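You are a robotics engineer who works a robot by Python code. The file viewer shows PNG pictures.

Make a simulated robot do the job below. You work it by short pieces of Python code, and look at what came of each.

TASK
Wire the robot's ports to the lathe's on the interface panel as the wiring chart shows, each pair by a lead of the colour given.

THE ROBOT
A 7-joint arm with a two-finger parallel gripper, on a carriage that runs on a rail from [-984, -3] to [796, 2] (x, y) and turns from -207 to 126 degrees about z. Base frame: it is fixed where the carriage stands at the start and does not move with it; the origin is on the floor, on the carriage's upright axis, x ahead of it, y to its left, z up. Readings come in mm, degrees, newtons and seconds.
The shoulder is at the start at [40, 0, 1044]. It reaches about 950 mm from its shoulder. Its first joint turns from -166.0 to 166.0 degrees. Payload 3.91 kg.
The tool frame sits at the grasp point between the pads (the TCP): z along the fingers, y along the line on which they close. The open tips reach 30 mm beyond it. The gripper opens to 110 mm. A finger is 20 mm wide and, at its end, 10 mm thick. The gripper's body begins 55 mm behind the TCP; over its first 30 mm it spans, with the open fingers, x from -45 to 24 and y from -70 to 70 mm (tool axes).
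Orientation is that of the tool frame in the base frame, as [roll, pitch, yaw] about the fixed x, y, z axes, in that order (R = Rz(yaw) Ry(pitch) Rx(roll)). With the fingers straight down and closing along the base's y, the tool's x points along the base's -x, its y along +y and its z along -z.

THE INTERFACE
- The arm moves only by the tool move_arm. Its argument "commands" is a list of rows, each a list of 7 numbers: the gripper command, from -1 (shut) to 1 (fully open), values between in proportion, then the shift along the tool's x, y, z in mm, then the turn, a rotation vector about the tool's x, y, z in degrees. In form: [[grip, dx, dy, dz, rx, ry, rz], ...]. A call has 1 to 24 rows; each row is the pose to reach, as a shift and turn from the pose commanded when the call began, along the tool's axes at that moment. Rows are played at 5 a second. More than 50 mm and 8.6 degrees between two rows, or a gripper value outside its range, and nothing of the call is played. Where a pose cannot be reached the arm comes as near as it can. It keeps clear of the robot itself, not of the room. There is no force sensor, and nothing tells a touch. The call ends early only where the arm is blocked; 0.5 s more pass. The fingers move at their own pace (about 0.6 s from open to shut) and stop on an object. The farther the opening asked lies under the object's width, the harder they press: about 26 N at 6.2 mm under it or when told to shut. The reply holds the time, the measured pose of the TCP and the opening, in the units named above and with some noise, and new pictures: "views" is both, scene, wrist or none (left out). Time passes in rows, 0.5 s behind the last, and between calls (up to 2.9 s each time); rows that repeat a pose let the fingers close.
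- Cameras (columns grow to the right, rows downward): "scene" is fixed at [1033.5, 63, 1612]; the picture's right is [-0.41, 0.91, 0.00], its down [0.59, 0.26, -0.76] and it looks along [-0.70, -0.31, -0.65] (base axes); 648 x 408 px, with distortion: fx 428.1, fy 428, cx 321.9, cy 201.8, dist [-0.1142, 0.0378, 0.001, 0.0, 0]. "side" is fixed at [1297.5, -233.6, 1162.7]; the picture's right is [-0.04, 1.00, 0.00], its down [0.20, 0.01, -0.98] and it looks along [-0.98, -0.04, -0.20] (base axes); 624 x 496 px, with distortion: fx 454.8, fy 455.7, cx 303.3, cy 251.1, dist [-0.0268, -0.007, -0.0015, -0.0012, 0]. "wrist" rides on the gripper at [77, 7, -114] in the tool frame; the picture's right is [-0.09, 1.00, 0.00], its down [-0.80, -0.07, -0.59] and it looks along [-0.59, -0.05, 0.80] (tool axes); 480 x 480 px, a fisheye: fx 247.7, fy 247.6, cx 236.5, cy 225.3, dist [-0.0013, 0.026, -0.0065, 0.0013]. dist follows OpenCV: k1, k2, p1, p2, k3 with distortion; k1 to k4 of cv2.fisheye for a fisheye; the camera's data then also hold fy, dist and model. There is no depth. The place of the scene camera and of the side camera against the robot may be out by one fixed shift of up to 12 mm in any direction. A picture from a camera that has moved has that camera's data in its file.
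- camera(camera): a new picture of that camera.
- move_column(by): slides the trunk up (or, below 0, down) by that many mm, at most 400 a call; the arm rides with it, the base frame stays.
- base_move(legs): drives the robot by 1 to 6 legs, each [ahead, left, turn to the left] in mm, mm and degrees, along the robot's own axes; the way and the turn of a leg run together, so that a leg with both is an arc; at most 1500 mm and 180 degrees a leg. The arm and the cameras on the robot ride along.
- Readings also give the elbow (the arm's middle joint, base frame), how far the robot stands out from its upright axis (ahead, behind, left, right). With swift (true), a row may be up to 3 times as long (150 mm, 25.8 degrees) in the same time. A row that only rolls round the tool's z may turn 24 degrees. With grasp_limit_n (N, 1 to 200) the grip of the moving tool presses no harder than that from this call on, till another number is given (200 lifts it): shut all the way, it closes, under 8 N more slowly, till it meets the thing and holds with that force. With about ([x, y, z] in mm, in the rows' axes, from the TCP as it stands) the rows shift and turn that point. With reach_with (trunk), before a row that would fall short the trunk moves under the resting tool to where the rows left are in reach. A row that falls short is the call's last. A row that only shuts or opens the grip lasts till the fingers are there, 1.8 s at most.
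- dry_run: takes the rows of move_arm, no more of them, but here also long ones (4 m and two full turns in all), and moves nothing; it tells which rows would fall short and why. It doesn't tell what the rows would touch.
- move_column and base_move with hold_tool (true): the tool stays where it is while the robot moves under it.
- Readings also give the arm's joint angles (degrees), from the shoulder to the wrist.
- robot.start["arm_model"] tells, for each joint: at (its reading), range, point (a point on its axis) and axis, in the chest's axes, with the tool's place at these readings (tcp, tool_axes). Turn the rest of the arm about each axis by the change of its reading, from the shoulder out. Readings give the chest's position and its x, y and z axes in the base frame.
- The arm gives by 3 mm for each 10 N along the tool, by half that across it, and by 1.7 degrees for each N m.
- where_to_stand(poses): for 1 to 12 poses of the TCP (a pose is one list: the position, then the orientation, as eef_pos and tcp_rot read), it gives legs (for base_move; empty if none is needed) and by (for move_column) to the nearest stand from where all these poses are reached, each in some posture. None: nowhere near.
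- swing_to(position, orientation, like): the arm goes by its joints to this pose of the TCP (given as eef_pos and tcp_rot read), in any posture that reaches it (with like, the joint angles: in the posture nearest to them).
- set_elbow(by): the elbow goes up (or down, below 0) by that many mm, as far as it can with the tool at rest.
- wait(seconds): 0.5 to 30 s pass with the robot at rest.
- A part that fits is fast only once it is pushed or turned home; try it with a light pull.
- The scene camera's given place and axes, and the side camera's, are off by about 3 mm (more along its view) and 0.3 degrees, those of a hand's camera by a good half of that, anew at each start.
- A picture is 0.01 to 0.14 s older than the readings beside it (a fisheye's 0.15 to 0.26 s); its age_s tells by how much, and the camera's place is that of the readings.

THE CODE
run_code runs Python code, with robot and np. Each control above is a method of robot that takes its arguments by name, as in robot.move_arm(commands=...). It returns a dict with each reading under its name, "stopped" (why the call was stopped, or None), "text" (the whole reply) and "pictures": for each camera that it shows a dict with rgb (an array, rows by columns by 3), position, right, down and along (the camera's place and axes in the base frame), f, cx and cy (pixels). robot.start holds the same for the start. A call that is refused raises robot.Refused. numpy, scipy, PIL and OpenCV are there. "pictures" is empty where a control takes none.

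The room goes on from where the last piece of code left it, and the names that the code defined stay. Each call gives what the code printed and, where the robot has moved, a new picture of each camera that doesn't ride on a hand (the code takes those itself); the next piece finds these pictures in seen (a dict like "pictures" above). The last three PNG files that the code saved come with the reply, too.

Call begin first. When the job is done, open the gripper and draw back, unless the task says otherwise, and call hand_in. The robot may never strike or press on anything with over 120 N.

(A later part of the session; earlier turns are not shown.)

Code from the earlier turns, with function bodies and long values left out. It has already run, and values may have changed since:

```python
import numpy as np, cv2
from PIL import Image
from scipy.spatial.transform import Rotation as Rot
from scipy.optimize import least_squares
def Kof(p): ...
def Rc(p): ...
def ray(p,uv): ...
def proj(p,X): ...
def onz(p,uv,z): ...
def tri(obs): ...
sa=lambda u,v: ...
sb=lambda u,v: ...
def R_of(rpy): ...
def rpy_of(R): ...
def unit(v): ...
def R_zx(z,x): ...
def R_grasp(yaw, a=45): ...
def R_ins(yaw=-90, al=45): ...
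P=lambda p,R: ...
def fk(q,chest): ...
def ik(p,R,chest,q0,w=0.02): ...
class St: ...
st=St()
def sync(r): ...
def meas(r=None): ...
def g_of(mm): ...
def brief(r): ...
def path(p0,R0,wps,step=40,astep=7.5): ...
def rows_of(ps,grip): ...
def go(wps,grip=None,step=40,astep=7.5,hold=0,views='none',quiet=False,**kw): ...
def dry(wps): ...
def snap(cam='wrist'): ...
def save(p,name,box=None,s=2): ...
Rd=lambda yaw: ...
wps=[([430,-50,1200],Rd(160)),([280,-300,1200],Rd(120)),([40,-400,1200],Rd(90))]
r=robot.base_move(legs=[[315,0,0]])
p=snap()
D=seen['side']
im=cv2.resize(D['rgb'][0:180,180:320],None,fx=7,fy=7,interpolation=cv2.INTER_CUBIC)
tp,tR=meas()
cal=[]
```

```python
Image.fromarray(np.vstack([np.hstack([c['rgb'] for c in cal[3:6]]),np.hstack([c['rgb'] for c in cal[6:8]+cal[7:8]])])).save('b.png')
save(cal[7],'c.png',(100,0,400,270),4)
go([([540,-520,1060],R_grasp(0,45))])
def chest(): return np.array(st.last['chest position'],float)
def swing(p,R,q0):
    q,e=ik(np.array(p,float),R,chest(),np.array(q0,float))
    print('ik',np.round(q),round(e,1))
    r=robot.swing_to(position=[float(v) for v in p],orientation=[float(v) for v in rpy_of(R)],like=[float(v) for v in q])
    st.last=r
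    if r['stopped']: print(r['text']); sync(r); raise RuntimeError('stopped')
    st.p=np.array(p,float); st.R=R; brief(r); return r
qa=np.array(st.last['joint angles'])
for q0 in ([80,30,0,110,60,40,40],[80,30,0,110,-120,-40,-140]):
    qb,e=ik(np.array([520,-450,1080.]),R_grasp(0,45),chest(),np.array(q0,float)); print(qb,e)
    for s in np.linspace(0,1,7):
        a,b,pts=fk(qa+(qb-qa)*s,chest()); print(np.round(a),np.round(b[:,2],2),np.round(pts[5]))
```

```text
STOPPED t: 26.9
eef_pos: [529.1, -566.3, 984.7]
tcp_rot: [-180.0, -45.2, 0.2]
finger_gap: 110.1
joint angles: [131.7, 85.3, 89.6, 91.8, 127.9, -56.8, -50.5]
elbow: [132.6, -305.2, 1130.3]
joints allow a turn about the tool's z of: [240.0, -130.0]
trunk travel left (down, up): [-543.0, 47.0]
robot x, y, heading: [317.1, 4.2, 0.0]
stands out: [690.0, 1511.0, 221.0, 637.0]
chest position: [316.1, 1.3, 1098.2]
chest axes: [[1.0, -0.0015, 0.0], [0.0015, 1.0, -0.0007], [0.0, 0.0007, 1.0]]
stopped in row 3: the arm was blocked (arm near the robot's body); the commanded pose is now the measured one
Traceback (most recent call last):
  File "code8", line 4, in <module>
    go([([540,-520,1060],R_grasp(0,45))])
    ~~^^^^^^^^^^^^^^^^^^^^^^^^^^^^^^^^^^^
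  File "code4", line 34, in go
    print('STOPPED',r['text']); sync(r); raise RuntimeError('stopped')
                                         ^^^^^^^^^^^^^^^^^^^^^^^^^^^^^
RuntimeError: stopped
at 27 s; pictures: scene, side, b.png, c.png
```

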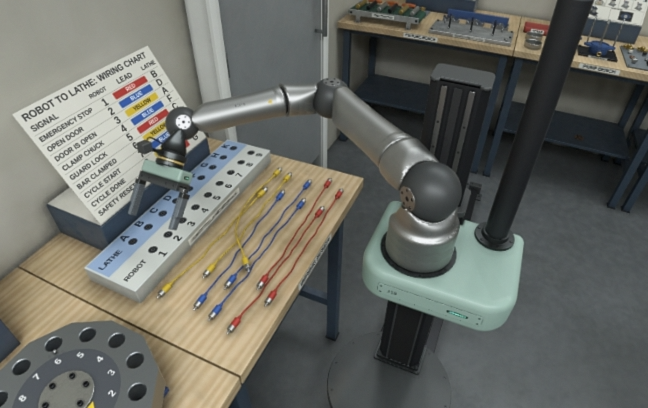

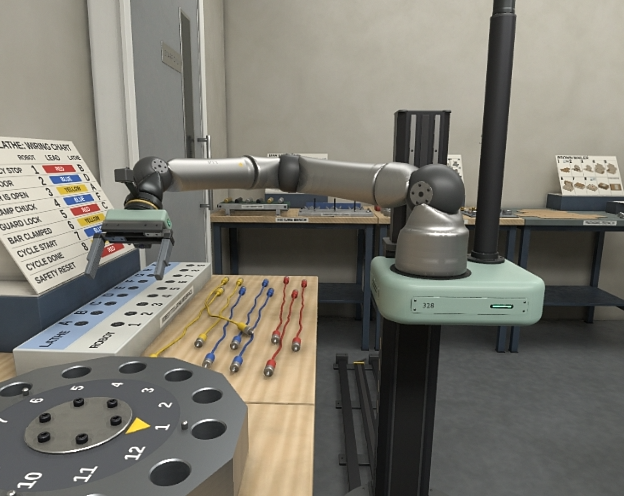

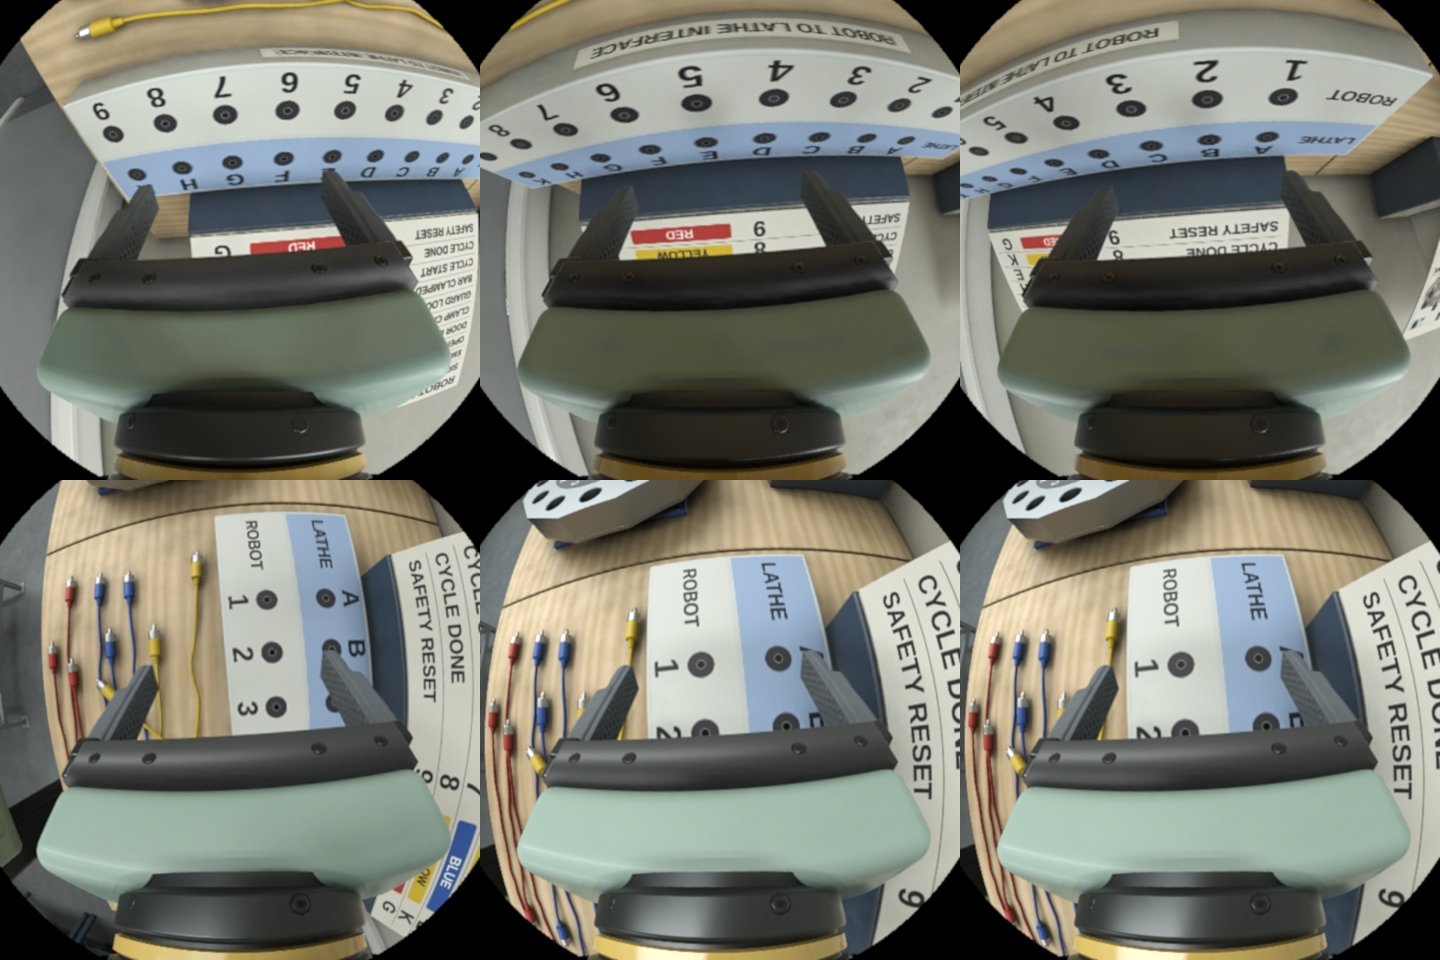

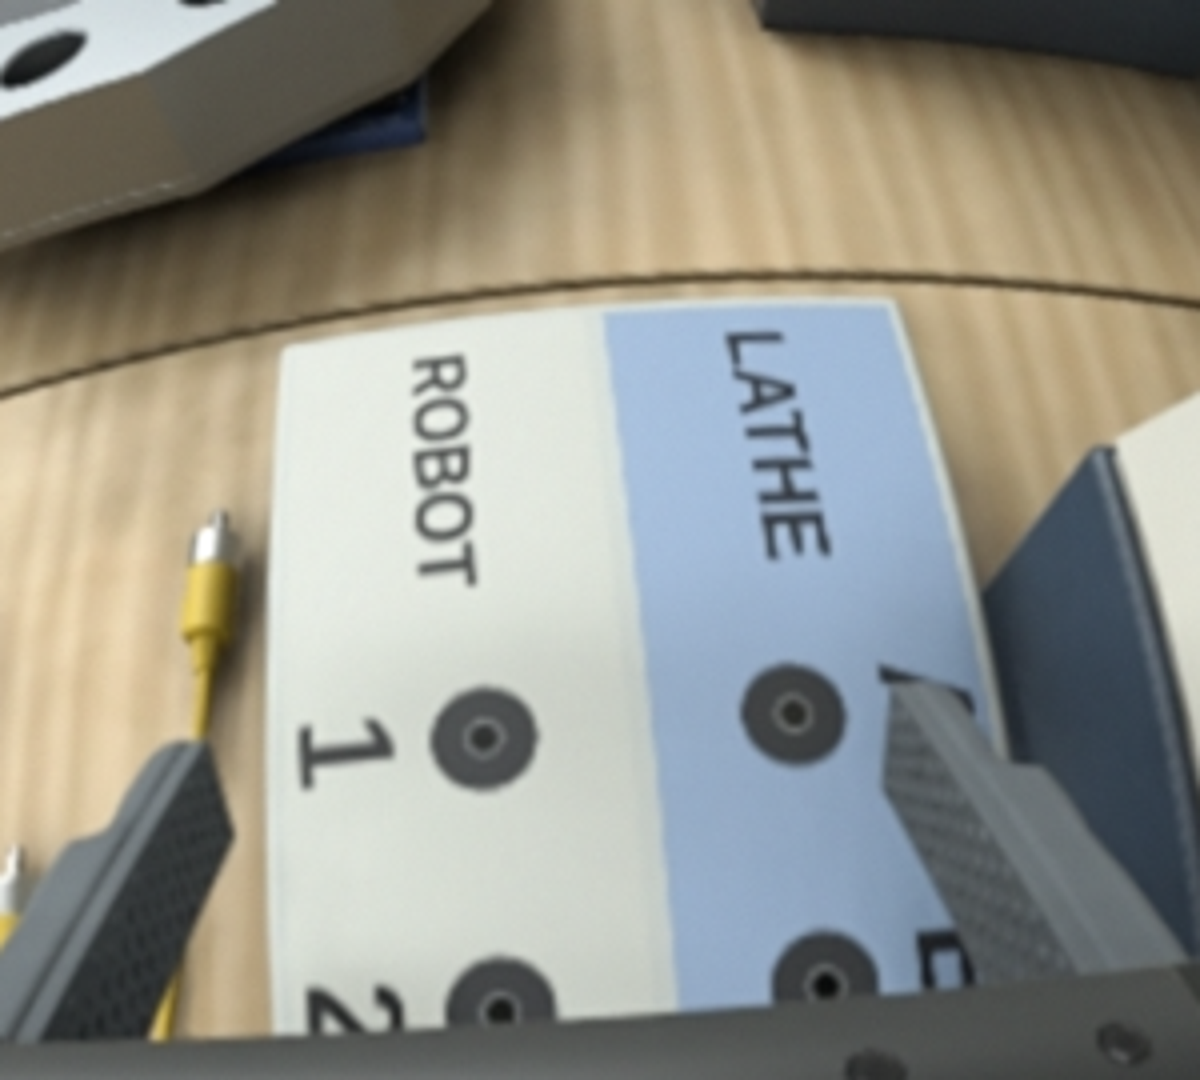

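```python
r=robot.set_elbow(by=300); sync(r); print(r['text'])
def chest(): return np.array(st.last['chest position'],float)
def swing(p,R,q0):
    q,e=ik(np.array(p,float),R,chest(),np.array(q0,float))
    print('ik',np.round(q),round(e,1))
    r=robot.swing_to(position=[float(v) for v in p],orientation=[float(v) for v in rpy_of(R)],like=[float(v) for v in q])
    st.last=r
    if r['stopped']: print(r['text']); sync(r); raise RuntimeError('stopped')
    st.p=np.array(p,float); st.R=R; brief(r); return r
qa=np.array(st.last['joint angles'])
for q0 in ([80,30,0,110,60,40,40],[80,30,0,110,-120,-40,-140]):
    qb,e=ik(np.array([520,-450,1080.]),R_grasp(0,45),chest(),np.array(q0,float)); print(qb,e)
    for s in np.linspace(0,1,7):
        a,b,pts=fk(qa+(qb-qa)*s,chest()); print(np.round(a),np.round(b[:,2],2),np.round(pts[5]))
```

```text
t: 28.1
eef_pos: [529.5, -566.5, 984.2]
tcp_rot: [-180.0, -45.2, 0.2]
finger_gap: 110.1
joint angles: [127.1, 64.6, 66.5, 91.8, 164.1, -44.1, -74.3]
elbow: [173.7, -298.6, 1246.6]
out of reach, approached as far as the arm can: row 1
trunk travel left (down, up): [-543.0, 47.0]
robot x, y, heading: [317.1, 4.2, 0.0]
stands out: [690.0, 1511.0, 220.0, 637.0]
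chest position: [316.2, 1.2, 1097.5]
chest axes: [[1.0, -0.0015, -0.0001], [0.0015, 1.0, 0.0], [0.0001, 0.0, 1.0]]
[ 84.66  19.56  -3.48 113.51  55.85  60.57  57.06] 0.004295507126439278
[ 531. -566.  984.] [ 0.71  0.   -0.71] [ 385. -567. 1128.]
[ 514. -606.  942.] [ 0.48 -0.27 -0.83] [ 415. -549. 1113.]
[ 508. -637.  954.] [ 0.4  -0.51 -0.76] [ 427. -532. 1110.]
[ 523. -640.  991.] [ 0.48 -0.61 -0.64] [ 425. -515. 1121.]
[ 544. -604. 1029.] [ 0.63 -0.52 -0.58] [ 414. -498. 1147.]
[ 547. -537. 1057.] [ 0.73 -0.29 -0.62] [ 397. -477. 1183.]
[ 520. -450. 1080.] [ 0.71 -0.   -0.71] [ 375. -450. 1225.]
[  84.66   19.57   -3.48  113.5  -124.15  -60.58 -122.93] 0.004297627633110401
[ 531. -566.  984.] [ 0.71  0.   -0.71] [ 385. -567. 1128.]
[ 425. -596.  913.] [ 0.05 -0.23 -0.97] [ 415. -549. 1113.]
[ 356. -675.  980.] [-0.34 -0.69 -0.63] [ 427. -532. 1110.]
[ 403. -718. 1103.] [-0.11 -0.99 -0.09] [ 425. -515. 1121.]
[ 515. -675. 1170.] [ 0.49 -0.86  0.11] [ 414. -498. 1147.]
[ 578. -565. 1143.] [ 0.88 -0.43 -0.19] [ 397. -477. 1183.]
[ 520. -450. 1080.] [ 0.71 -0.   -0.71] [ 375. -450. 1225.]
at 28 s; pictures: scene, side
```

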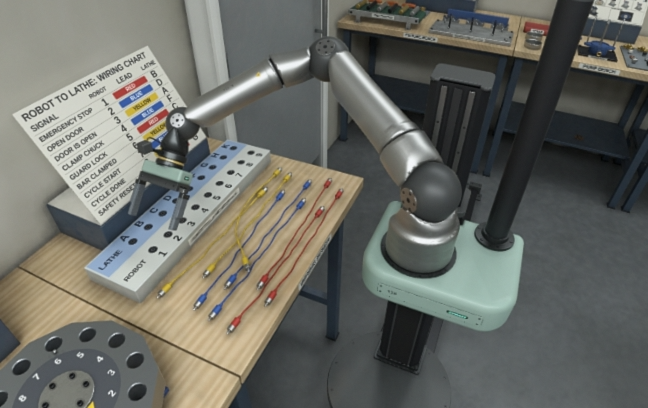

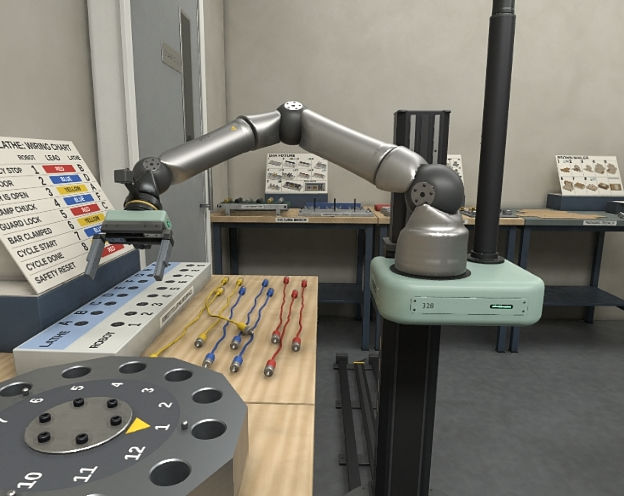

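```python
go([([570,-470,1100],R_grasp(0,45))])
qa=np.array(st.last['joint angles'])
for q0 in ([80,30,0,110,60,40,40],):
    qb,e=ik(np.array([570,-420,1100.]),R_grasp(0,45),chest(),np.array(q0,float)); print(qb,e)
    for s in np.linspace(0,1,7):
        a,b,pts=fk(qa+(qb-qa)*s,chest()); print(np.round(a),np.round(b[:,2],2),np.round(pts[5]))
```

```text
OFF 19.24655813385868 t: 29.4
eef_pos: [565.3, -481.5, 1085.3]
tcp_rot: [179.8, -45.0, 0.1]
finger_gap: 110.1
joint angles: [135.3, 54.0, 80.4, 106.4, 163.4, -41.7, -60.5]
elbow: [160.3, -249.0, 1314.7]
out of reach, approached as far as the arm can: row 4 (row 4: the arm would meet the robot's body; short by 19.0 mm and 0.0 degrees)
joints allow a turn about the tool's z of: [230.0, 0.0]
trunk travel left (down, up): [-543.0, 47.0]
robot x, y, heading: [317.1, 4.2, 0.0]
stands out: [690.0, 1511.0, 220.0, 552.0]
chest position: [316.2, 1.3, 1097.6]
chest axes: [[1.0, -0.0015, -0.0002], [0.0015, 1.0, -0.0001], [0.0002, 0.0001, 1.0]]
Traceback (most recent call last):
  File "code10", line 2, in <module>
    go([([570,-470,1100],R_grasp(0,45))])
    ~~^^^^^^^^^^^^^^^^^^^^^^^^^^^^^^^^^^^
  File "code4", line 38, in go
    print('OFF',e,r['text']); sync(r); raise RuntimeError('off')
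                                       ^^^^^^^^^^^^^^^^^^^^^^^^^
RuntimeError: off
at 29 s; pictures: scene, side
```

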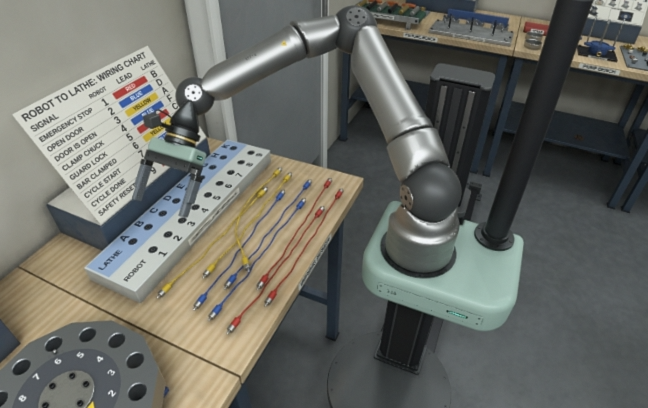

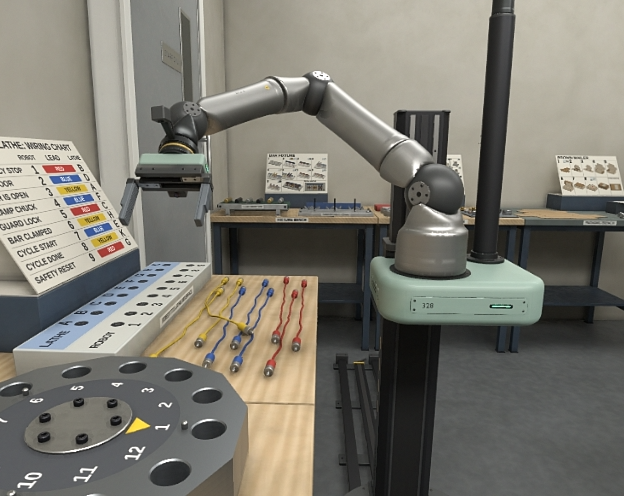

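```python
qa=np.array(st.last['joint angles'])
qb,e=ik(np.array([570,-400,1100.]),R_grasp(0,45),chest(),np.array([70,20,0,110,60,40,40.])); print(qb,e)
A=[]
for s in np.linspace(0,1,9):
    a,b,pts=fk(qa+(qb-qa)*s,chest()); A.append(a); print(np.round(a),np.round(b[:,2],2),np.round(pts[5]))
A=np.array(A)
if A[:,1].min()>-600 and A[:,2].min()>1020:
    swing([570,-400,1100.],R_grasp(0,45),qb)
```

```text
[ 75.57  12.19  -5.21 120.54  58.71  56.33  60.97] 0.004171094167757686
[ 566. -481. 1084.] [ 0.71  0.   -0.71] [ 421. -481. 1229.]
[ 568. -514. 1032.] [ 0.57 -0.19 -0.8 ] [ 451. -475. 1196.]
[ 568. -541. 1009.] [ 0.49 -0.36 -0.79] [ 469. -467. 1172.]
[ 574. -557. 1010.] [ 0.48 -0.48 -0.73] [ 475. -458. 1160.]
[ 585. -556. 1024.] [ 0.54 -0.53 -0.66] [ 474. -449. 1159.]
[ 597. -538. 1045.] [ 0.63 -0.48 -0.61] [ 468. -440. 1170.]
[ 602. -502. 1065.] [ 0.71 -0.36 -0.61] [ 457. -429. 1190.]
[ 594. -455. 1083.] [ 0.74 -0.19 -0.65] [ 443. -416. 1216.]
[ 570. -400. 1100.] [ 0.71 -0.   -0.71] [ 425. -400. 1245.]
at 29 s; pictures: none, as the robot has not moved
```

```python
swing([570,-400,1100.],R_grasp(0,45),qb)
go([([570,-500,980],R_grasp(0,45))],hold=2); cal.append(snap())
go([([610,-400,915],R_grasp(0,45))],hold=2); cal.append(snap())
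save(cal[-1],'a.png',(60,0,420,270),4)
go([([520,-400,915],R_grasp(0,45))],hold=2); cal.append(snap())
save(cal[-1],'b.png',(60,0,420,270),4)
```

```text
ik [ 76.  12.  -5. 121.  59.  56.  61.] 0.0
t 33.2 pos [570.7, -399.1, 1099.1] rot [179.8, -45.0, 0.2] gap 110.1 q [74.0, 12.2, -6.9, 120.8, 59.1, 56.6, 60.4] chest [316.8, 1.5, 1100.1] stop None
t 34.6 pos [569.9, -500.1, 979.2] rot [179.6, -45.2, 0.3] gap 110.1 q [77.2, 36.2, -6.4, 105.9, 66.0, 54.9, 48.9] chest [316.5, 1.4, 1100.0] stop None
t 36.1 pos [610.4, -399.1, 914.7] rot [179.8, -45.0, 0.3] gap 110.1 q [74.9, 36.1, 0.1, 123.7, 84.1, 43.3, 28.8] chest [316.6, 1.4, 1100.0] stop None
t 37.2 pos [520.2, -400.9, 914.8] rot [179.8, -45.1, 0.2] gap 110.1 q [83.4, 35.1, -4.4, 126.1, 76.0, 49.5, 25.1] chest [317.0, 1.4, 1097.9] stop None
at 37 s; pictures: scene, side, a.png, b.png
```

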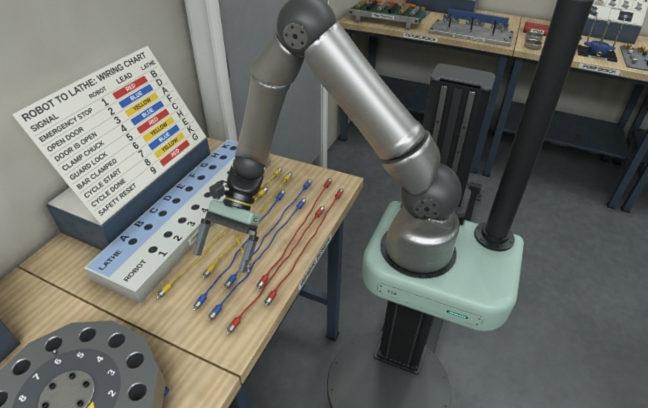

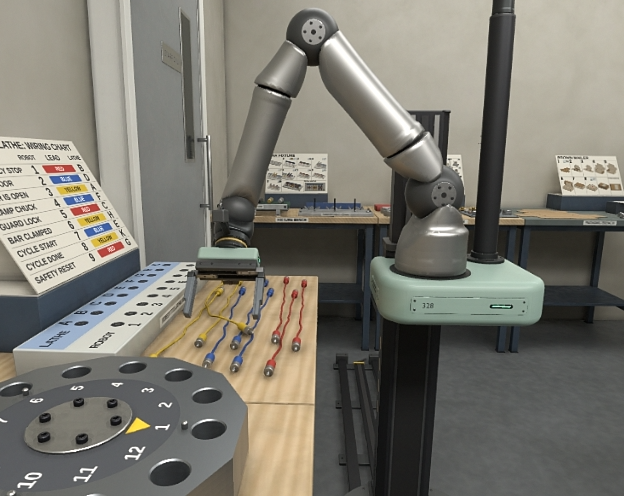

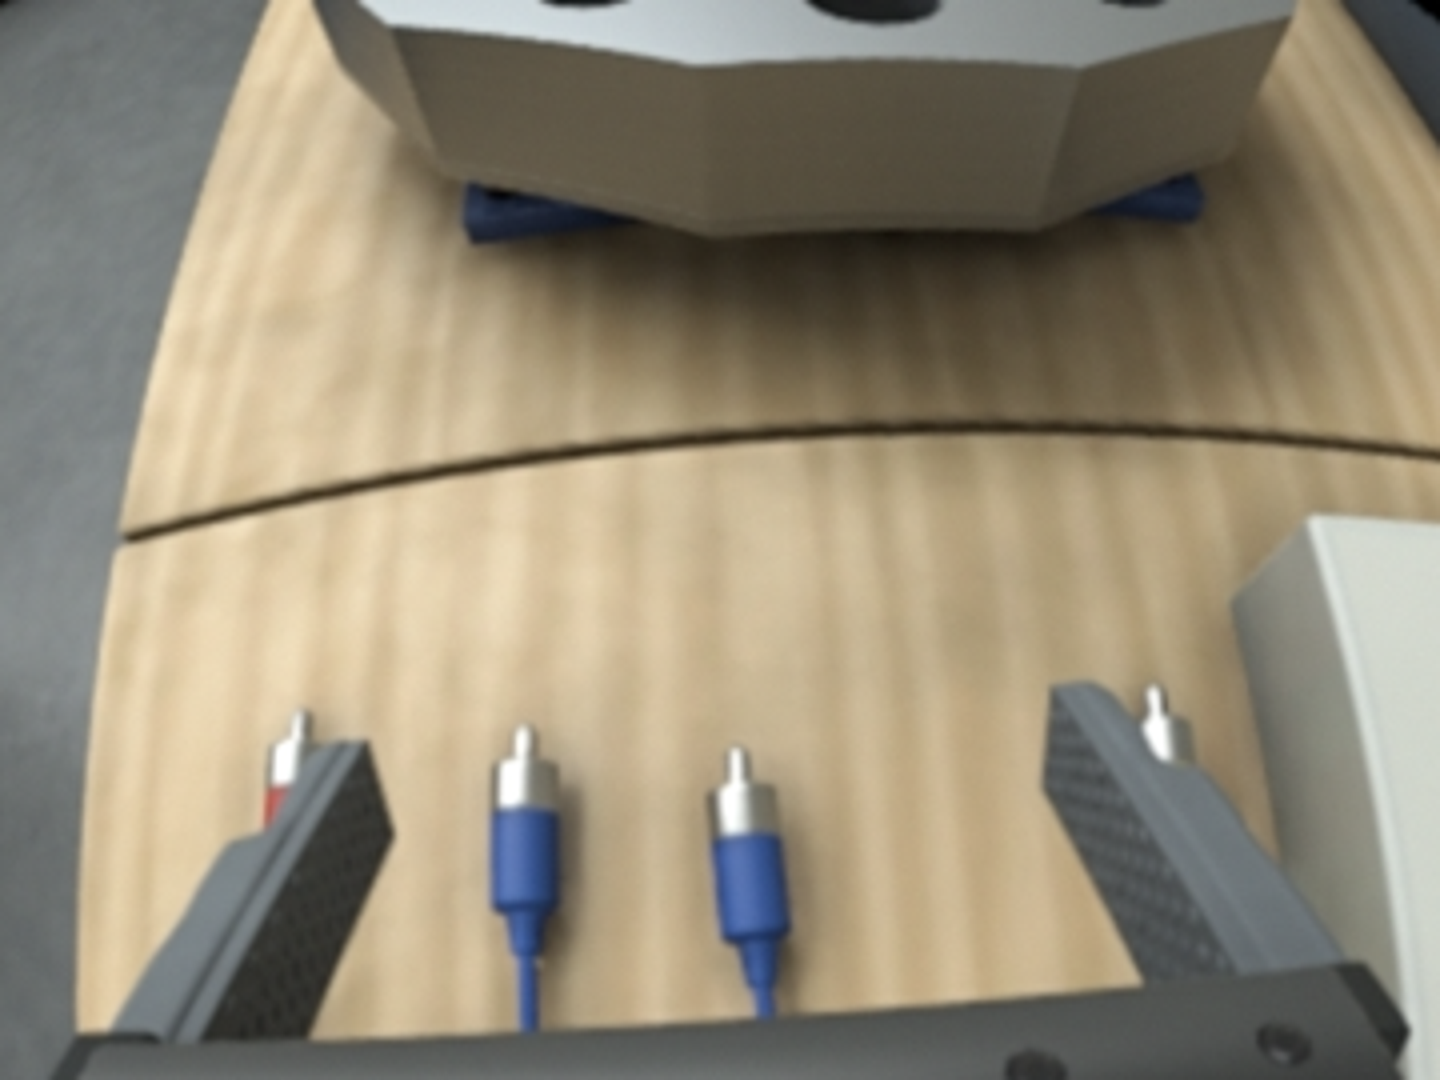

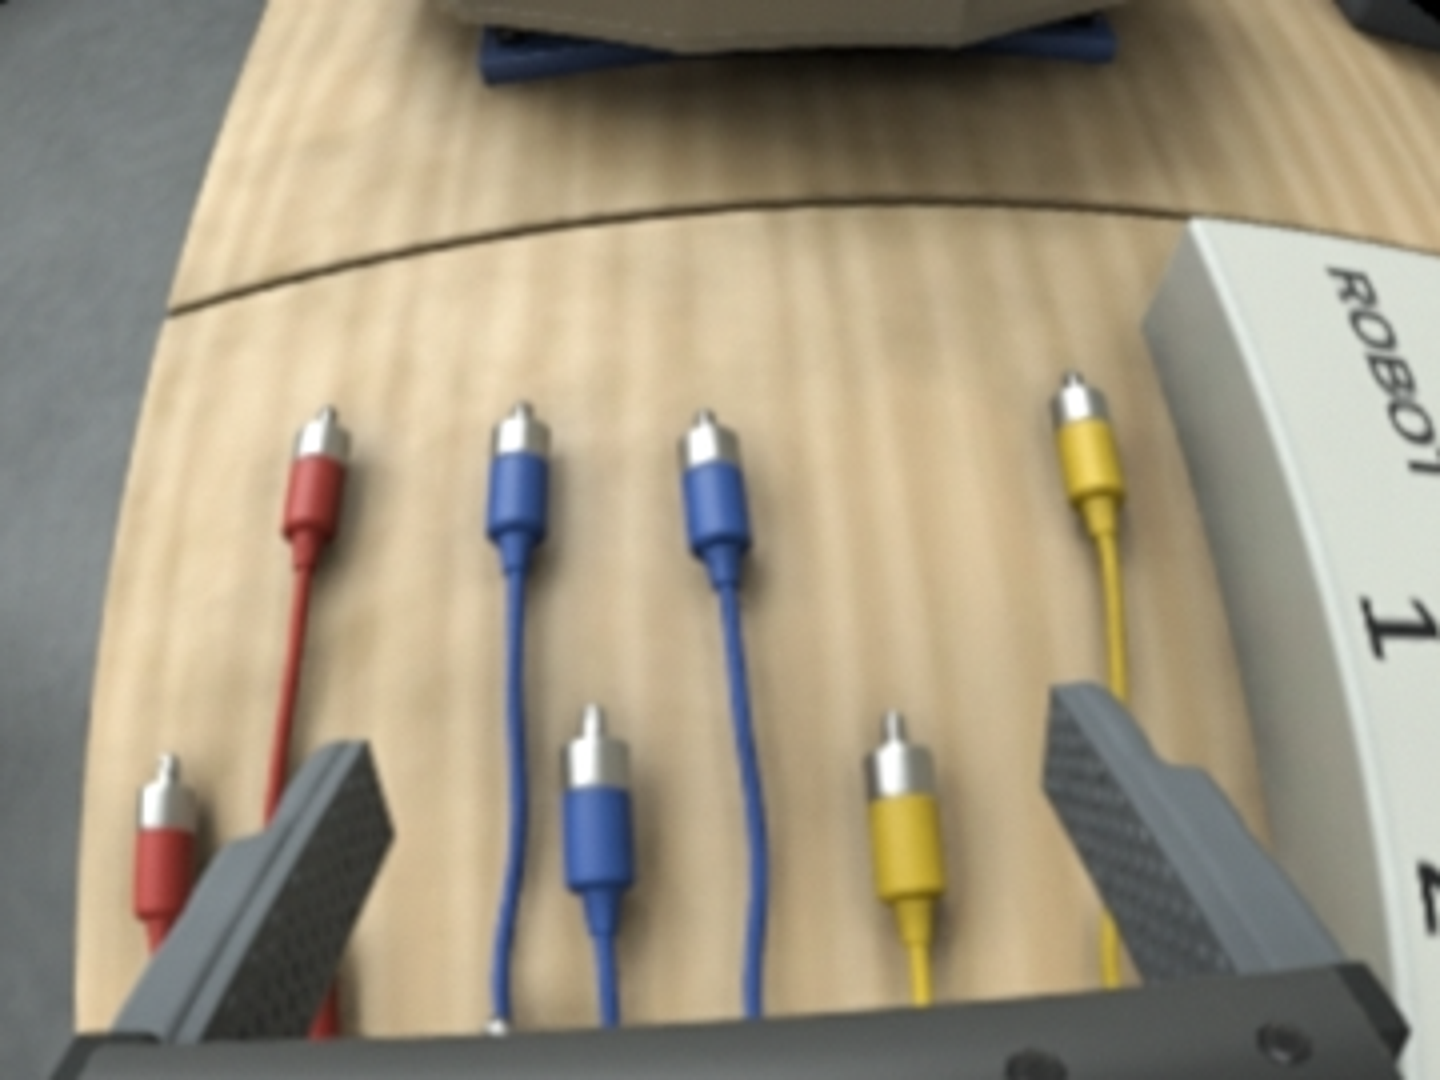

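```python
go([([480,-450,1020],R_grasp(0,30)),([350,-470,1020],R_grasp(90,0)),([280,-500,1000],R_grasp(180,35))],hold=2); cal.append(snap())
go([([290,-580,960],R_grasp(180,40))],hold=2); cal.append(snap())
go([([210,-580,945],R_grasp(180,45))],hold=2); cal.append(snap())
go([([220,-400,930],R_grasp(180,45),30)],hold=2); cal.append(snap())
save(cal[-1],'a.png',(60,0,420,270),4)
from scipy import ndimage as ndi
names=list('123456789')+list('ABCDEFGHK')
SK={n:np.array([575.5-55.55*(i%9),-580 if i<9 else -643.5,887.5]) for i,n in enumerate(names)}
def rect(p,c,half,res,z=None):
    # top view on plane z: columns +x, rows -y
    hx,hy=(half,half) if np.isscalar(half) else half
    xs=np.arange(-hx,hx+1e-6,res); ys=np.arange(hy,-hy-1e-6,-res)
    X,Y=np.meshgrid(xs+c[0],ys+c[1]); P3=np.c_[X.ravel(),Y.ravel(),np.full(X.size,c[2] if z is None else z)]
    uv=proj(p,P3).reshape(X.shape+(2,)).astype(np.float32)
    return cv2.remap(p['rgb'],uv[...,0],uv[...,1],cv2.INTER_CUBIC),X,Y,uv
def find_disc(p,c,half=24):
    uv0=proj(p,c)
    if not(12<uv0[0]<468 and 12<uv0[1]<255): return None
    im,X,Y,uv=rect(p,c,half,.25)
    g=im.astype(float).mean(2)
    bg=np.percentile(g,75); m=ndi.binary_fill_holes(g<(bg+70)/2)
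    m=ndi.binary_opening(m,iterations=10)
    lab,n=ndi.label(m); best=None
    for i in range(1,n+1):
        k=lab==i; area=k.sum()/16
        if not 280<area<520: continue
        cx,cy=X[k].mean(),Y[k].mean(); e=k^ndi.binary_erosion(k)
        rr=np.hypot(X[e]-cx,Y[e]-cy)
        if rr.std()<0.55: best=(np.array([cx,cy,c[2]]),rr.mean(),rr.std())
    return best
obs=[]
for i,p in enumerate(cal):
    s=''
    for n in names:
        b=find_disc(p,SK[n])
        if b is not None:
            obs.append((i,n,proj(p,b[0]))); s+=f" {n}:{np.round(b[0][:2]-SK[n][:2],1)} r{b[1]:.1f}"
    print(i,s)
```

```text
t 44.0 pos [279.3, -499.4, 1000.7] rot [179.8, -34.9, -179.9] gap 110.1 q [76.8, 31.4, -10.8, 105.7, -37.7, 52.7, -60.4] chest [316.9, 1.5, 1097.8] stop None
t 45.1 pos [289.6, -580.7, 958.6] rot [-180.0, -39.8, 179.7] gap 110.1 q [76.4, 46.1, -10.4, 88.0, -38.9, 57.9, -59.3] chest [315.9, 0.9, 1098.2] stop None
t 46.3 pos [211.2, -580.7, 944.9] rot [-180.0, -45.0, 179.8] gap 110.1 q [79.5, 48.8, -15.4, 88.9, -43.8, 52.8, -59.6] chest [316.0, 0.8, 1098.2] stop None
t 48.1 pos [220.8, -399.6, 930.8] rot [-179.9, -45.0, 179.8] gap 110.1 q [68.0, 34.9, -23.8, 126.5, -57.9, 38.2, -36.1] chest [316.5, 0.3, 1097.3] stop None
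0  1:[-9.5  8. ] r10.8 4:[-11.    6.9] r10.9 5:[-11.7   6.5] r10.8 6:[-12.1   6.3] r10.9 9:[-13.8   5.3] r10.8 C:[-10.2   6.5] r10.9 D:[-10.6   6.1] r10.9 E:[-11.5   5.8] r11.0 F:[-11.9   5.3] r11.0 G:[-12.7   5.2] r10.9
1  1:[-9.7  8.8] r10.8 2:[-10.2   8.8] r10.8 3:[-10.6   8.5] r10.8 5:[-11.3   8. ] r10.6 6:[-11.3   7.8] r10.7 7:[-11.5   7.6] r10.6 8:[-11.7   7.3] r10.7 9:[-11.8   7.2] r10.6 A:[-9.5  8.2] r10.9 B:[-10.    8.2] r10.8 C:[-10.4   7.9] r11.0 D:[-10.6   7.8] r10.9 G:[-11.3   7.2] r10.7 H:[-11.4   7.1] r10.8 K:[-11.4   6.8] r10.7
2  2:[-10.6   7.2] r10.5 3:[-10.8   6.8] r10.7 4:[-10.9   6.5] r10.8 6:[-11.4   5.8] r10.8 7:[-11.9   5.4] r10.8 8:[-12.3   5.1] r10.9 9:[-13.    4.6] r11.0 A:[-10.1   7.1] r10.6 B:[-10.3   6.8] r10.6 C:[-10.5   6.5] r10.8 F:[-11.1   5.3] r10.9 G:[-11.6   4.9] r10.8 H:[-12.1   4.5] r11.0 K:[-12.4   4.2] r11.0
3  3:[-13.    9.6] r10.5 4:[-11.8   9. ] r10.6 5:[-11.1   8.5] r10.6 6:[-10.3   7.9] r10.7 7:[-9.8  7.3] r10.6 8:[-9.4  6.7] r10.7 9:[-9.2  6.2] r10.8 B:[-13.8  11.2] r10.3 C:[-12.7  10.5] r10.5 D:[-11.6   9.9] r10.7 E:[-10.8   9.2] r10.7 F:[-10.    8.5] r10.7 G:[-9.5  7.9] r10.7 H:[-9.1  7.3] r10.8 K:[-8.8  6.6] r10.9
4  1:[-13.2  12. ] r10.6 2:[-12.3  11.5] r10.7 3:[-11.4  11. ] r10.7 4:[-10.7  10.5] r10.7 5:[-10.2  10. ] r10.9 6:[-9.6  9.6] r10.8 7:[-9.4  9.1] r10.9 8:[-9.   8.7] r10.8 A:[-13.1  13. ] r10.6 B:[-12.2  12.4] r10.6 C:[-11.4  11.9] r10.8 D:[-10.5  11.4] r10.8 E:[-9.9 11. ] r10.8 F:[-9.4 10.2] r10.8 G:[-9.   9.8] r10.9 H:[-8.6  9.2] r10.8 K:[-8.4  8.7] r10.8
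5  1:[-10.6  12.7] r10.7 2:[-9.9 12.2] r10.8 3:[-9.1 12. ] r10.7 4:[-8.4 11.6] r10.9 5:[-7.8 11.3] r10.8 6:[-7.1 11. ] r10.6 A:[-10.6  13.7] r10.7 B:[-9.8 13.4] r10.7 C:[-8.9 13.1] r10.8 D:[-8.  12.7] r10.9 E:[-7.6 12.1] r10.7 F:[-6.7 11.9] r10.6 G:[-6.4 11.6] r10.5
6  1:[-7.5  6.5] r10.9 2:[-7.9  6.2] r10.8 3:[-8.3  5.9] r10.9 A:[-7.1  5.9] r11.0
7  1:[-8.3  5.2] r11.0 A:[-8.   3.9] r11.2
8  1:[-9.7  5.7] r10.9
9  1:[-7.8  5.5] r10.9
10  1:[-10.7   8.2] r10.7 2:[-10.5   7.8] r10.7
11  6:[-12.3   3.9] r10.9 7:[-13.    3.4] r10.9 8:[-13.5   3. ] r11.1 9:[-13.9   2.5] r10.9 G:[-12.5   2.7] r10.9 H:[-13.    2.3] r11.2 K:[-13.5   1.8] r11.0
12  6:[-11.6   2.5] r11.0 7:[-12.3   2.3] r11.2 8:[-13.1   2.1] r11.0 9:[-13.7   1.8] r11.0 F:[-11.5   1.6] r11.2 G:[-12.2   1.3] r11.4 H:[-13.   1.] r11.1 K:[-13.8   0.7] r11.1
13  8:[-11.3   4.4] r11.2 9:[-11.8   4. ] r11.0 K:[-11.4   3. ] r11.0
14  8:[-13.2   4.7] r10.9 9:[-13.5   4.7] r10.8 H:[-13.    4.1] r11.0 K:[-13.3   4. ] r10.9
at 48 s; pictures: scene, side, a.png
```

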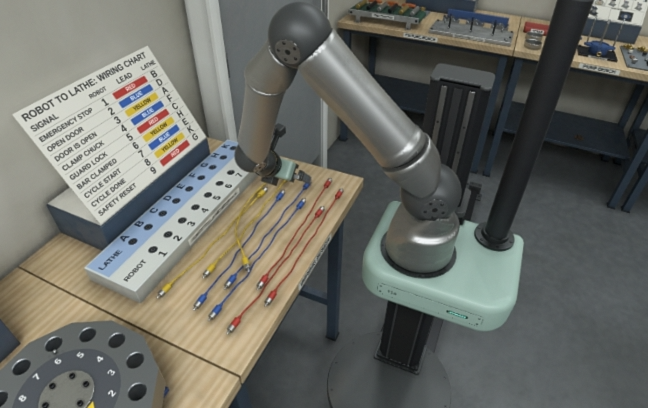

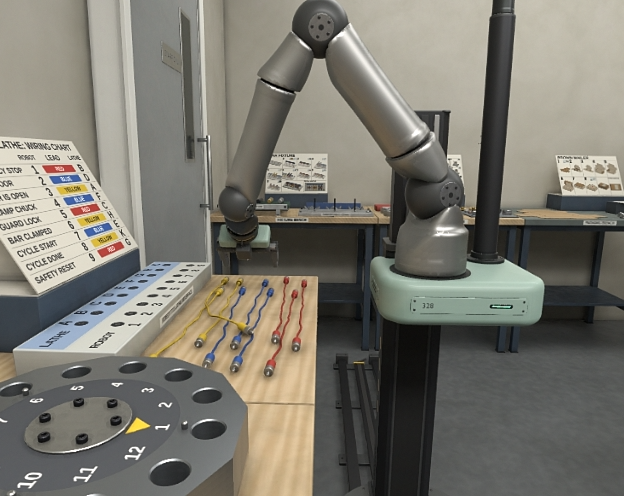

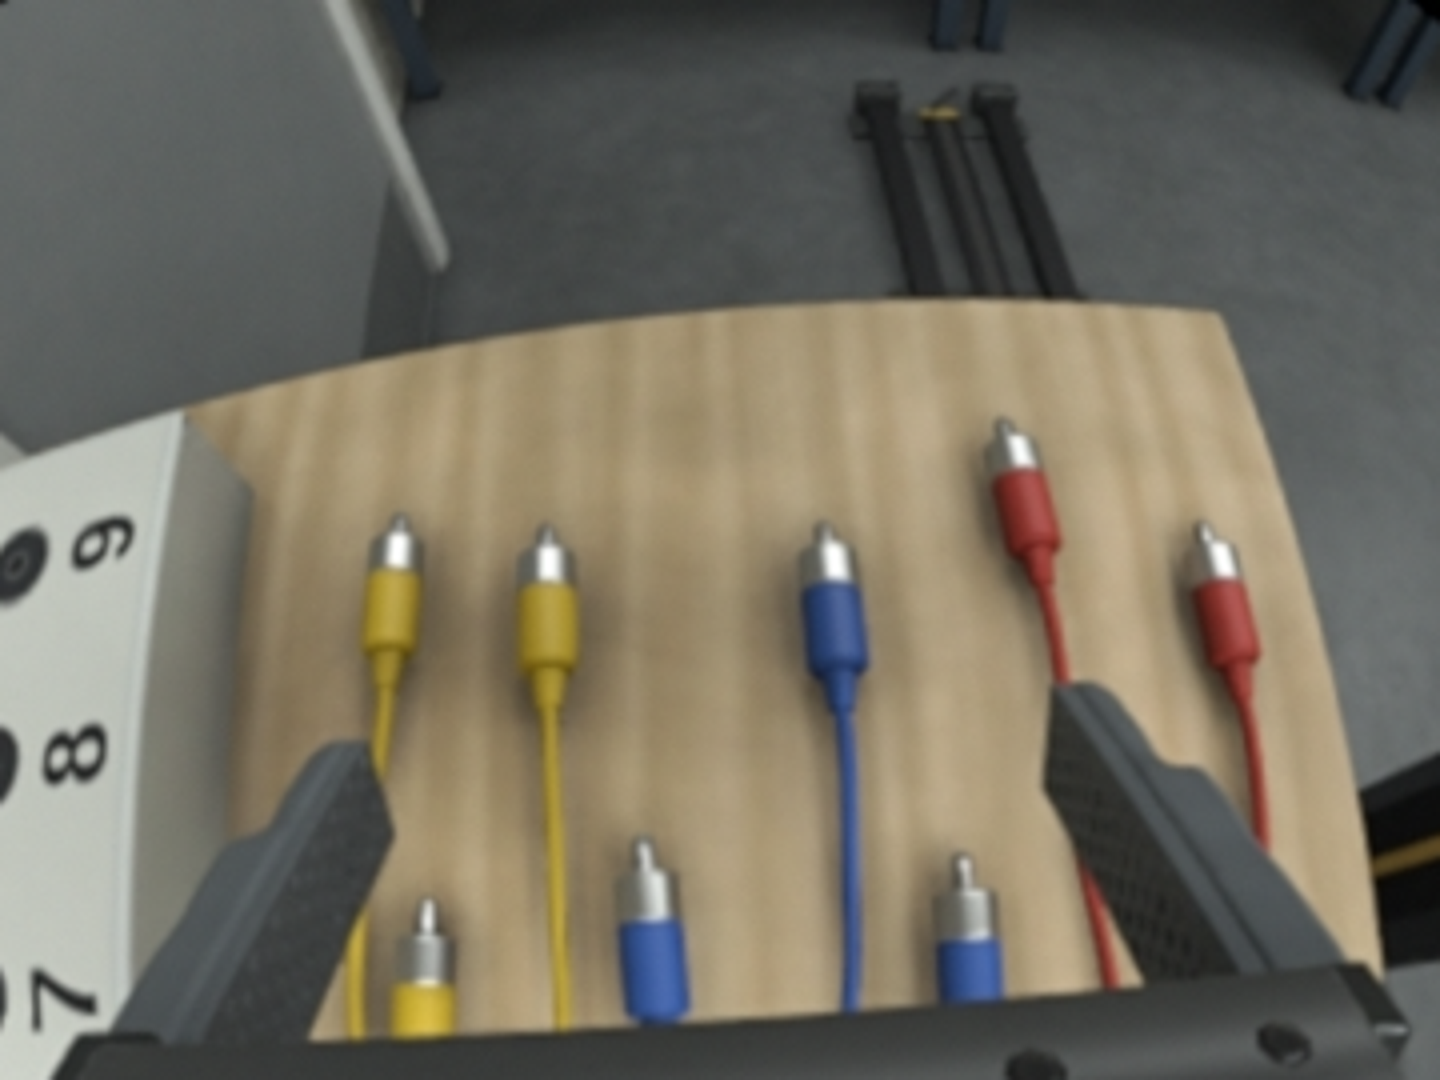

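```python
cts=np.array([p['tR'].T@(p['position']-p['tp']) for p in cal]); print(cts.mean(0),cts.std(0))
Rcs=Rot.from_matrix([p['tR'].T@Rc(p) for p in cal]); Rc0=Rcs.mean().as_matrix(); print(Rc0, np.degrees((Rcs*Rcs.mean().inv()).magnitude()))
ct0=cts.mean(0)
def camat(tp,tR,ct,Rct,base=None):
    q=dict(base or cal[0]); M=tR@Rct
    q['position']=tp+tR@ct; q['right'],q['down'],q['along']=M[:,0],M[:,1],M[:,2]; return q
def grid(g):
    c,s=np.cos(g[5]),np.sin(g[5]); out={}
    for i,n in enumerate(names):
        a=-g[3]*(i%9-4); b=0 if i<9 else -g[4]
        out[n]=np.array([g[0]+c*a-s*b,g[1]+s*a+c*b,g[2]])
    return out
def rv(v): return Rot.from_rotvec(v,degrees=True).as_matrix()
def resid(x,key):
    G=grid(x[6:12]); ct=ct0+x[:3]; Rct=rv(x[3:6])@Rc0; out=[x[:3]/2.,x[3:6]/.25]
    for i,p in enumerate(cal):
        d=x[12+6*i:18+6*i]
        if key=='t': tp,tR=p['tp'],p['tR']
        elif key=='c': tp,tR=p['cp'],p['cR']
        q=camat(tp+d[:3],rv(d[3:])@tR,ct,Rct)
        o=[(n,uv) for j,n,uv in obs if j==i]
        out.append(((proj(q,[G[n] for n,_ in o]).reshape(-1,2)-np.array([uv for _,uv in o]))/.15).ravel())
        out+= [d[:3]/.6,d[3:]/.15]
    return np.concatenate(out)
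for key in 'ct':
    x0=np.r_[np.zeros(6),342,-573,887,55.5,63.5,0,np.zeros(6*len(cal))]
    s=least_squares(resid,x0,args=(key,)); x=s.x
    sd=np.sqrt(np.diag(np.linalg.inv(s.jac.T@s.jac)))
    print(key,'cost',s.cost,len(s.fun),'cam',x[:6],'+-',sd[:6],'grid',x[6:11],np.degrees(x[11]),sd[6:12]); print(x[12:].reshape(-1,6))
```

```text
[  77.27    6.68 -114.24] [0.69 0.86 0.77]
[[-0.09 -0.8  -0.59]
 [ 1.   -0.07 -0.05]
 [ 0.   -0.59  0.8 ]] [0.13 0.21 0.22 0.17 0.07 0.29 0.08 0.14 0.21 0.14 0.08 0.15 0.18 0.08 0.09]
c cost 57.253453632837065 328 cam [-2.57 -0.97  2.2  -0.08 -0.06 -0.08] +- [0.33 0.34 0.36 0.05 0.07 0.07] grid [ 342.92 -576.18  884.21   56.01   64.14] 0.5256243918569989 [0.21 0.24 0.48 0.08 0.11 0.  ]
[[-0.39  0.31  0.02  0.07  0.14 -0.05]
 [ 0.78  0.13 -0.03  0.03  0.27  0.04]
 [ 0.88 -1.11 -0.58 -0.07 -0.17  0.05]
 [-1.26  0.52 -0.11  0.19 -0.19 -0.05]
 [-1.42 -0.    0.12 -0.12 -0.16  0.  ]
 [-0.45 -0.    0.07 -0.09 -0.1   0.02]
 [-0.89 -1.6   0.7  -0.24  0.09  0.03]
 [-0.56  0.68 -0.32  0.06  0.05  0.  ]
 [ 0.86  0.41 -0.04  0.05 -0.09  0.07]
 [ 0.35  0.34 -0.38  0.08 -0.03  0.05]
 [ 1.15 -0.63  0.6  -0.13 -0.07  0.18]
 [ 0.57  0.73 -0.18  0.11 -0.1  -0.1 ]
 [ 0.03  1.07 -0.86  0.17 -0.07  0.03]
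 [-0.03 -0.28  0.   -0.03  0.03 -0.07]
 [ 0.37 -0.56  1.   -0.26  0.08  0.15]]
t cost 50.27507010520407 328 cam [-1.76 -0.27  1.96 -0.06 -0.07 -0.04] +- [0.33 0.34 0.36 0.05 0.07 0.07] grid [ 342.61 -576.18  884.98   56.1    64.25] 0.38825944428953807 [0.21 0.24 0.48 0.08 0.11 0.  ]
[[-0.26 -0.37 -0.23  0.09  0.04 -0.06]
 [ 0.53  0.47 -0.24  0.17  0.08  0.03]
 [ 0.18 -0.62  0.03 -0.17 -0.19  0.05]
 [-0.69  0.62  0.65  0.05 -0.11 -0.07]
 [-0.61  0.45 -0.25 -0.1  -0.14  0.01]
 [ 0.25 -1.22 -0.52 -0.26  0.03  0.  ]
 [ 0.3  -1.06 -0.54 -0.08  0.01 -0.03]
 [-1.06  0.15 -0.85  0.01  0.11  0.05]
 [ 0.52  0.71 -0.16  0.09 -0.05  0.04]
 [-0.33  0.14 -0.11  0.03  0.01 -0.07]
 [ 0.69  0.1   0.37 -0.07 -0.07  0.11]
 [ 1.14 -0.03  0.02 -0.02 -0.14 -0.13]
 [ 0.45  1.3   0.72  0.15  0.15  0.2 ]
 [-1.22  0.06  0.37  0.01  0.12 -0.03]
 [ 0.12 -0.7   0.76 -0.16  0.07  0.14]]
at 48 s; pictures: none, as the robot has not moved
```

```python
# best tool pose: mean of reading, camera reading, and command
def fuse(p,wc=1.0):
    Ra=p['tR']; Rb=Rc(p)@Rc0.T
    R=Rot.from_matrix([Ra,Rb,p['cR']]).mean([1,1,wc+1e-9]).as_matrix()
    pb=p['position']-R@ct0
    return (p['tp']+pb+wc*p['cp'])/(2+wc),R
for p in cal: p['fp'],p['fR']=fuse(p,0.5)
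def resid(x):
    G=grid(x[6:12]); ct=ct0+x[:3]; Rct=rv(x[3:6])@Rc0; out=[x[:3]/2.,x[3:6]/.25,[(x[9]-56)/.03,(x[10]-64)/.05]]
    for i,p in enumerate(cal):
        d=x[12+6*i:18+6*i]
        q=camat(p['fp']+d[:3],rv(d[3:])@p['fR'],ct,Rct)
        o=[(n,uv) for j,n,uv in obs if j==i]
        out.append(((proj(q,[G[n] for n,_ in o]).reshape(-1,2)-np.array([uv for _,uv in o]))/.12).ravel())
        out+= [d[:3]/.5,d[3:]/.12]
    return np.concatenate(out)
s=least_squares(resid,x0); x=s.x; print(s.cost,x[:12],np.degrees(x[11])); print(x[12:].reshape(-1,6).std(0))
CT=ct0+x[:3]; RCT=rv(x[3:6])@Rc0; SK=grid(x[6:12]); ZP=x[8]; GX=x[6:12].copy()
calc=[camat(p['fp']+x[12+6*i:15+6*i],rv(x[15+6*i:18+6*i])@p['fR'],CT,RCT,p) for i,p in enumerate(cal)]
TC=camat(np.zeros(3),np.eye(3),CT,RCT)
print(CT)
b4=lambda u,v:((u+.5)/4-.5+60,(v+.5)/4-.5)
for X,uv in [([10,-55,30],(367,742)),([-10,-55,30],(394,833)),([10,55,30],(1051,686)),([-10,55,30],(1043,787))]:
    d=ray(TC,b4(*uv)); print(X,proj(TC,X),b4(*uv), CT+d*(30-CT[2])/d[2])
# plug tips in views 9,10
for a,b in [((526,724),(522,402)),((737,746),(703,409)),((302,709),(328,406)),((1156,683),(1073,371))]:
    print(tri([(calc[9],b4(*a)),(calc[10],b4(*b))]))
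ims=[rect(calc[9],[640,-400,847],(45,16),.08)[0],rect(calc[10],[552,-373,847],(45,16),.08)[0],rect(calc[10],[552,-436,847],(45,16),.08)[0]]
Image.fromarray(np.vstack(ims)).save('a.png')
ims=[rect(calc[i],[380,-385,847],(330,150),.5)[0] for i in (0,8)]
Image.fromarray(np.vstack(ims)).save('b.png')
```

```text
65.60060004610688 [  -2.16   -0.62    1.96   -0.09   -0.03   -0.09  342.67 -575.85  885.08   55.98   64.06    0.01] 0.43862450015235893
[0.6  0.62 0.44 0.1  0.09 0.08]
[  75.1     6.07 -112.28]
[10, -55, 30] [152.77 182.64] (151.375, 185.125) [  8.31 -56.48  30.  ]
[-10, -55, 30] [159.97 207.86] (158.125, 207.875) [ -9.86 -56.37  30.  ]
[10, 55, 30] [320.72 169.35] (322.375, 171.125) [ 8.69 56.25 30.  ]
[-10, 55, 30] [318.31 196.06] (320.375, 196.375) [-10.34  56.54  30.  ]
(array([ 656.69, -357.33,  844.77]), [0.09, 0.08])
(array([ 647.14, -403.05,  845.87]), [0.19, 0.17])
(array([ 666.8 , -302.64,  845.14]), [0.16, 0.14])
(array([ 656.9 , -499.12,  846.22]), [0.09, 0.08])
at 48 s; pictures: a.png, b.png
```

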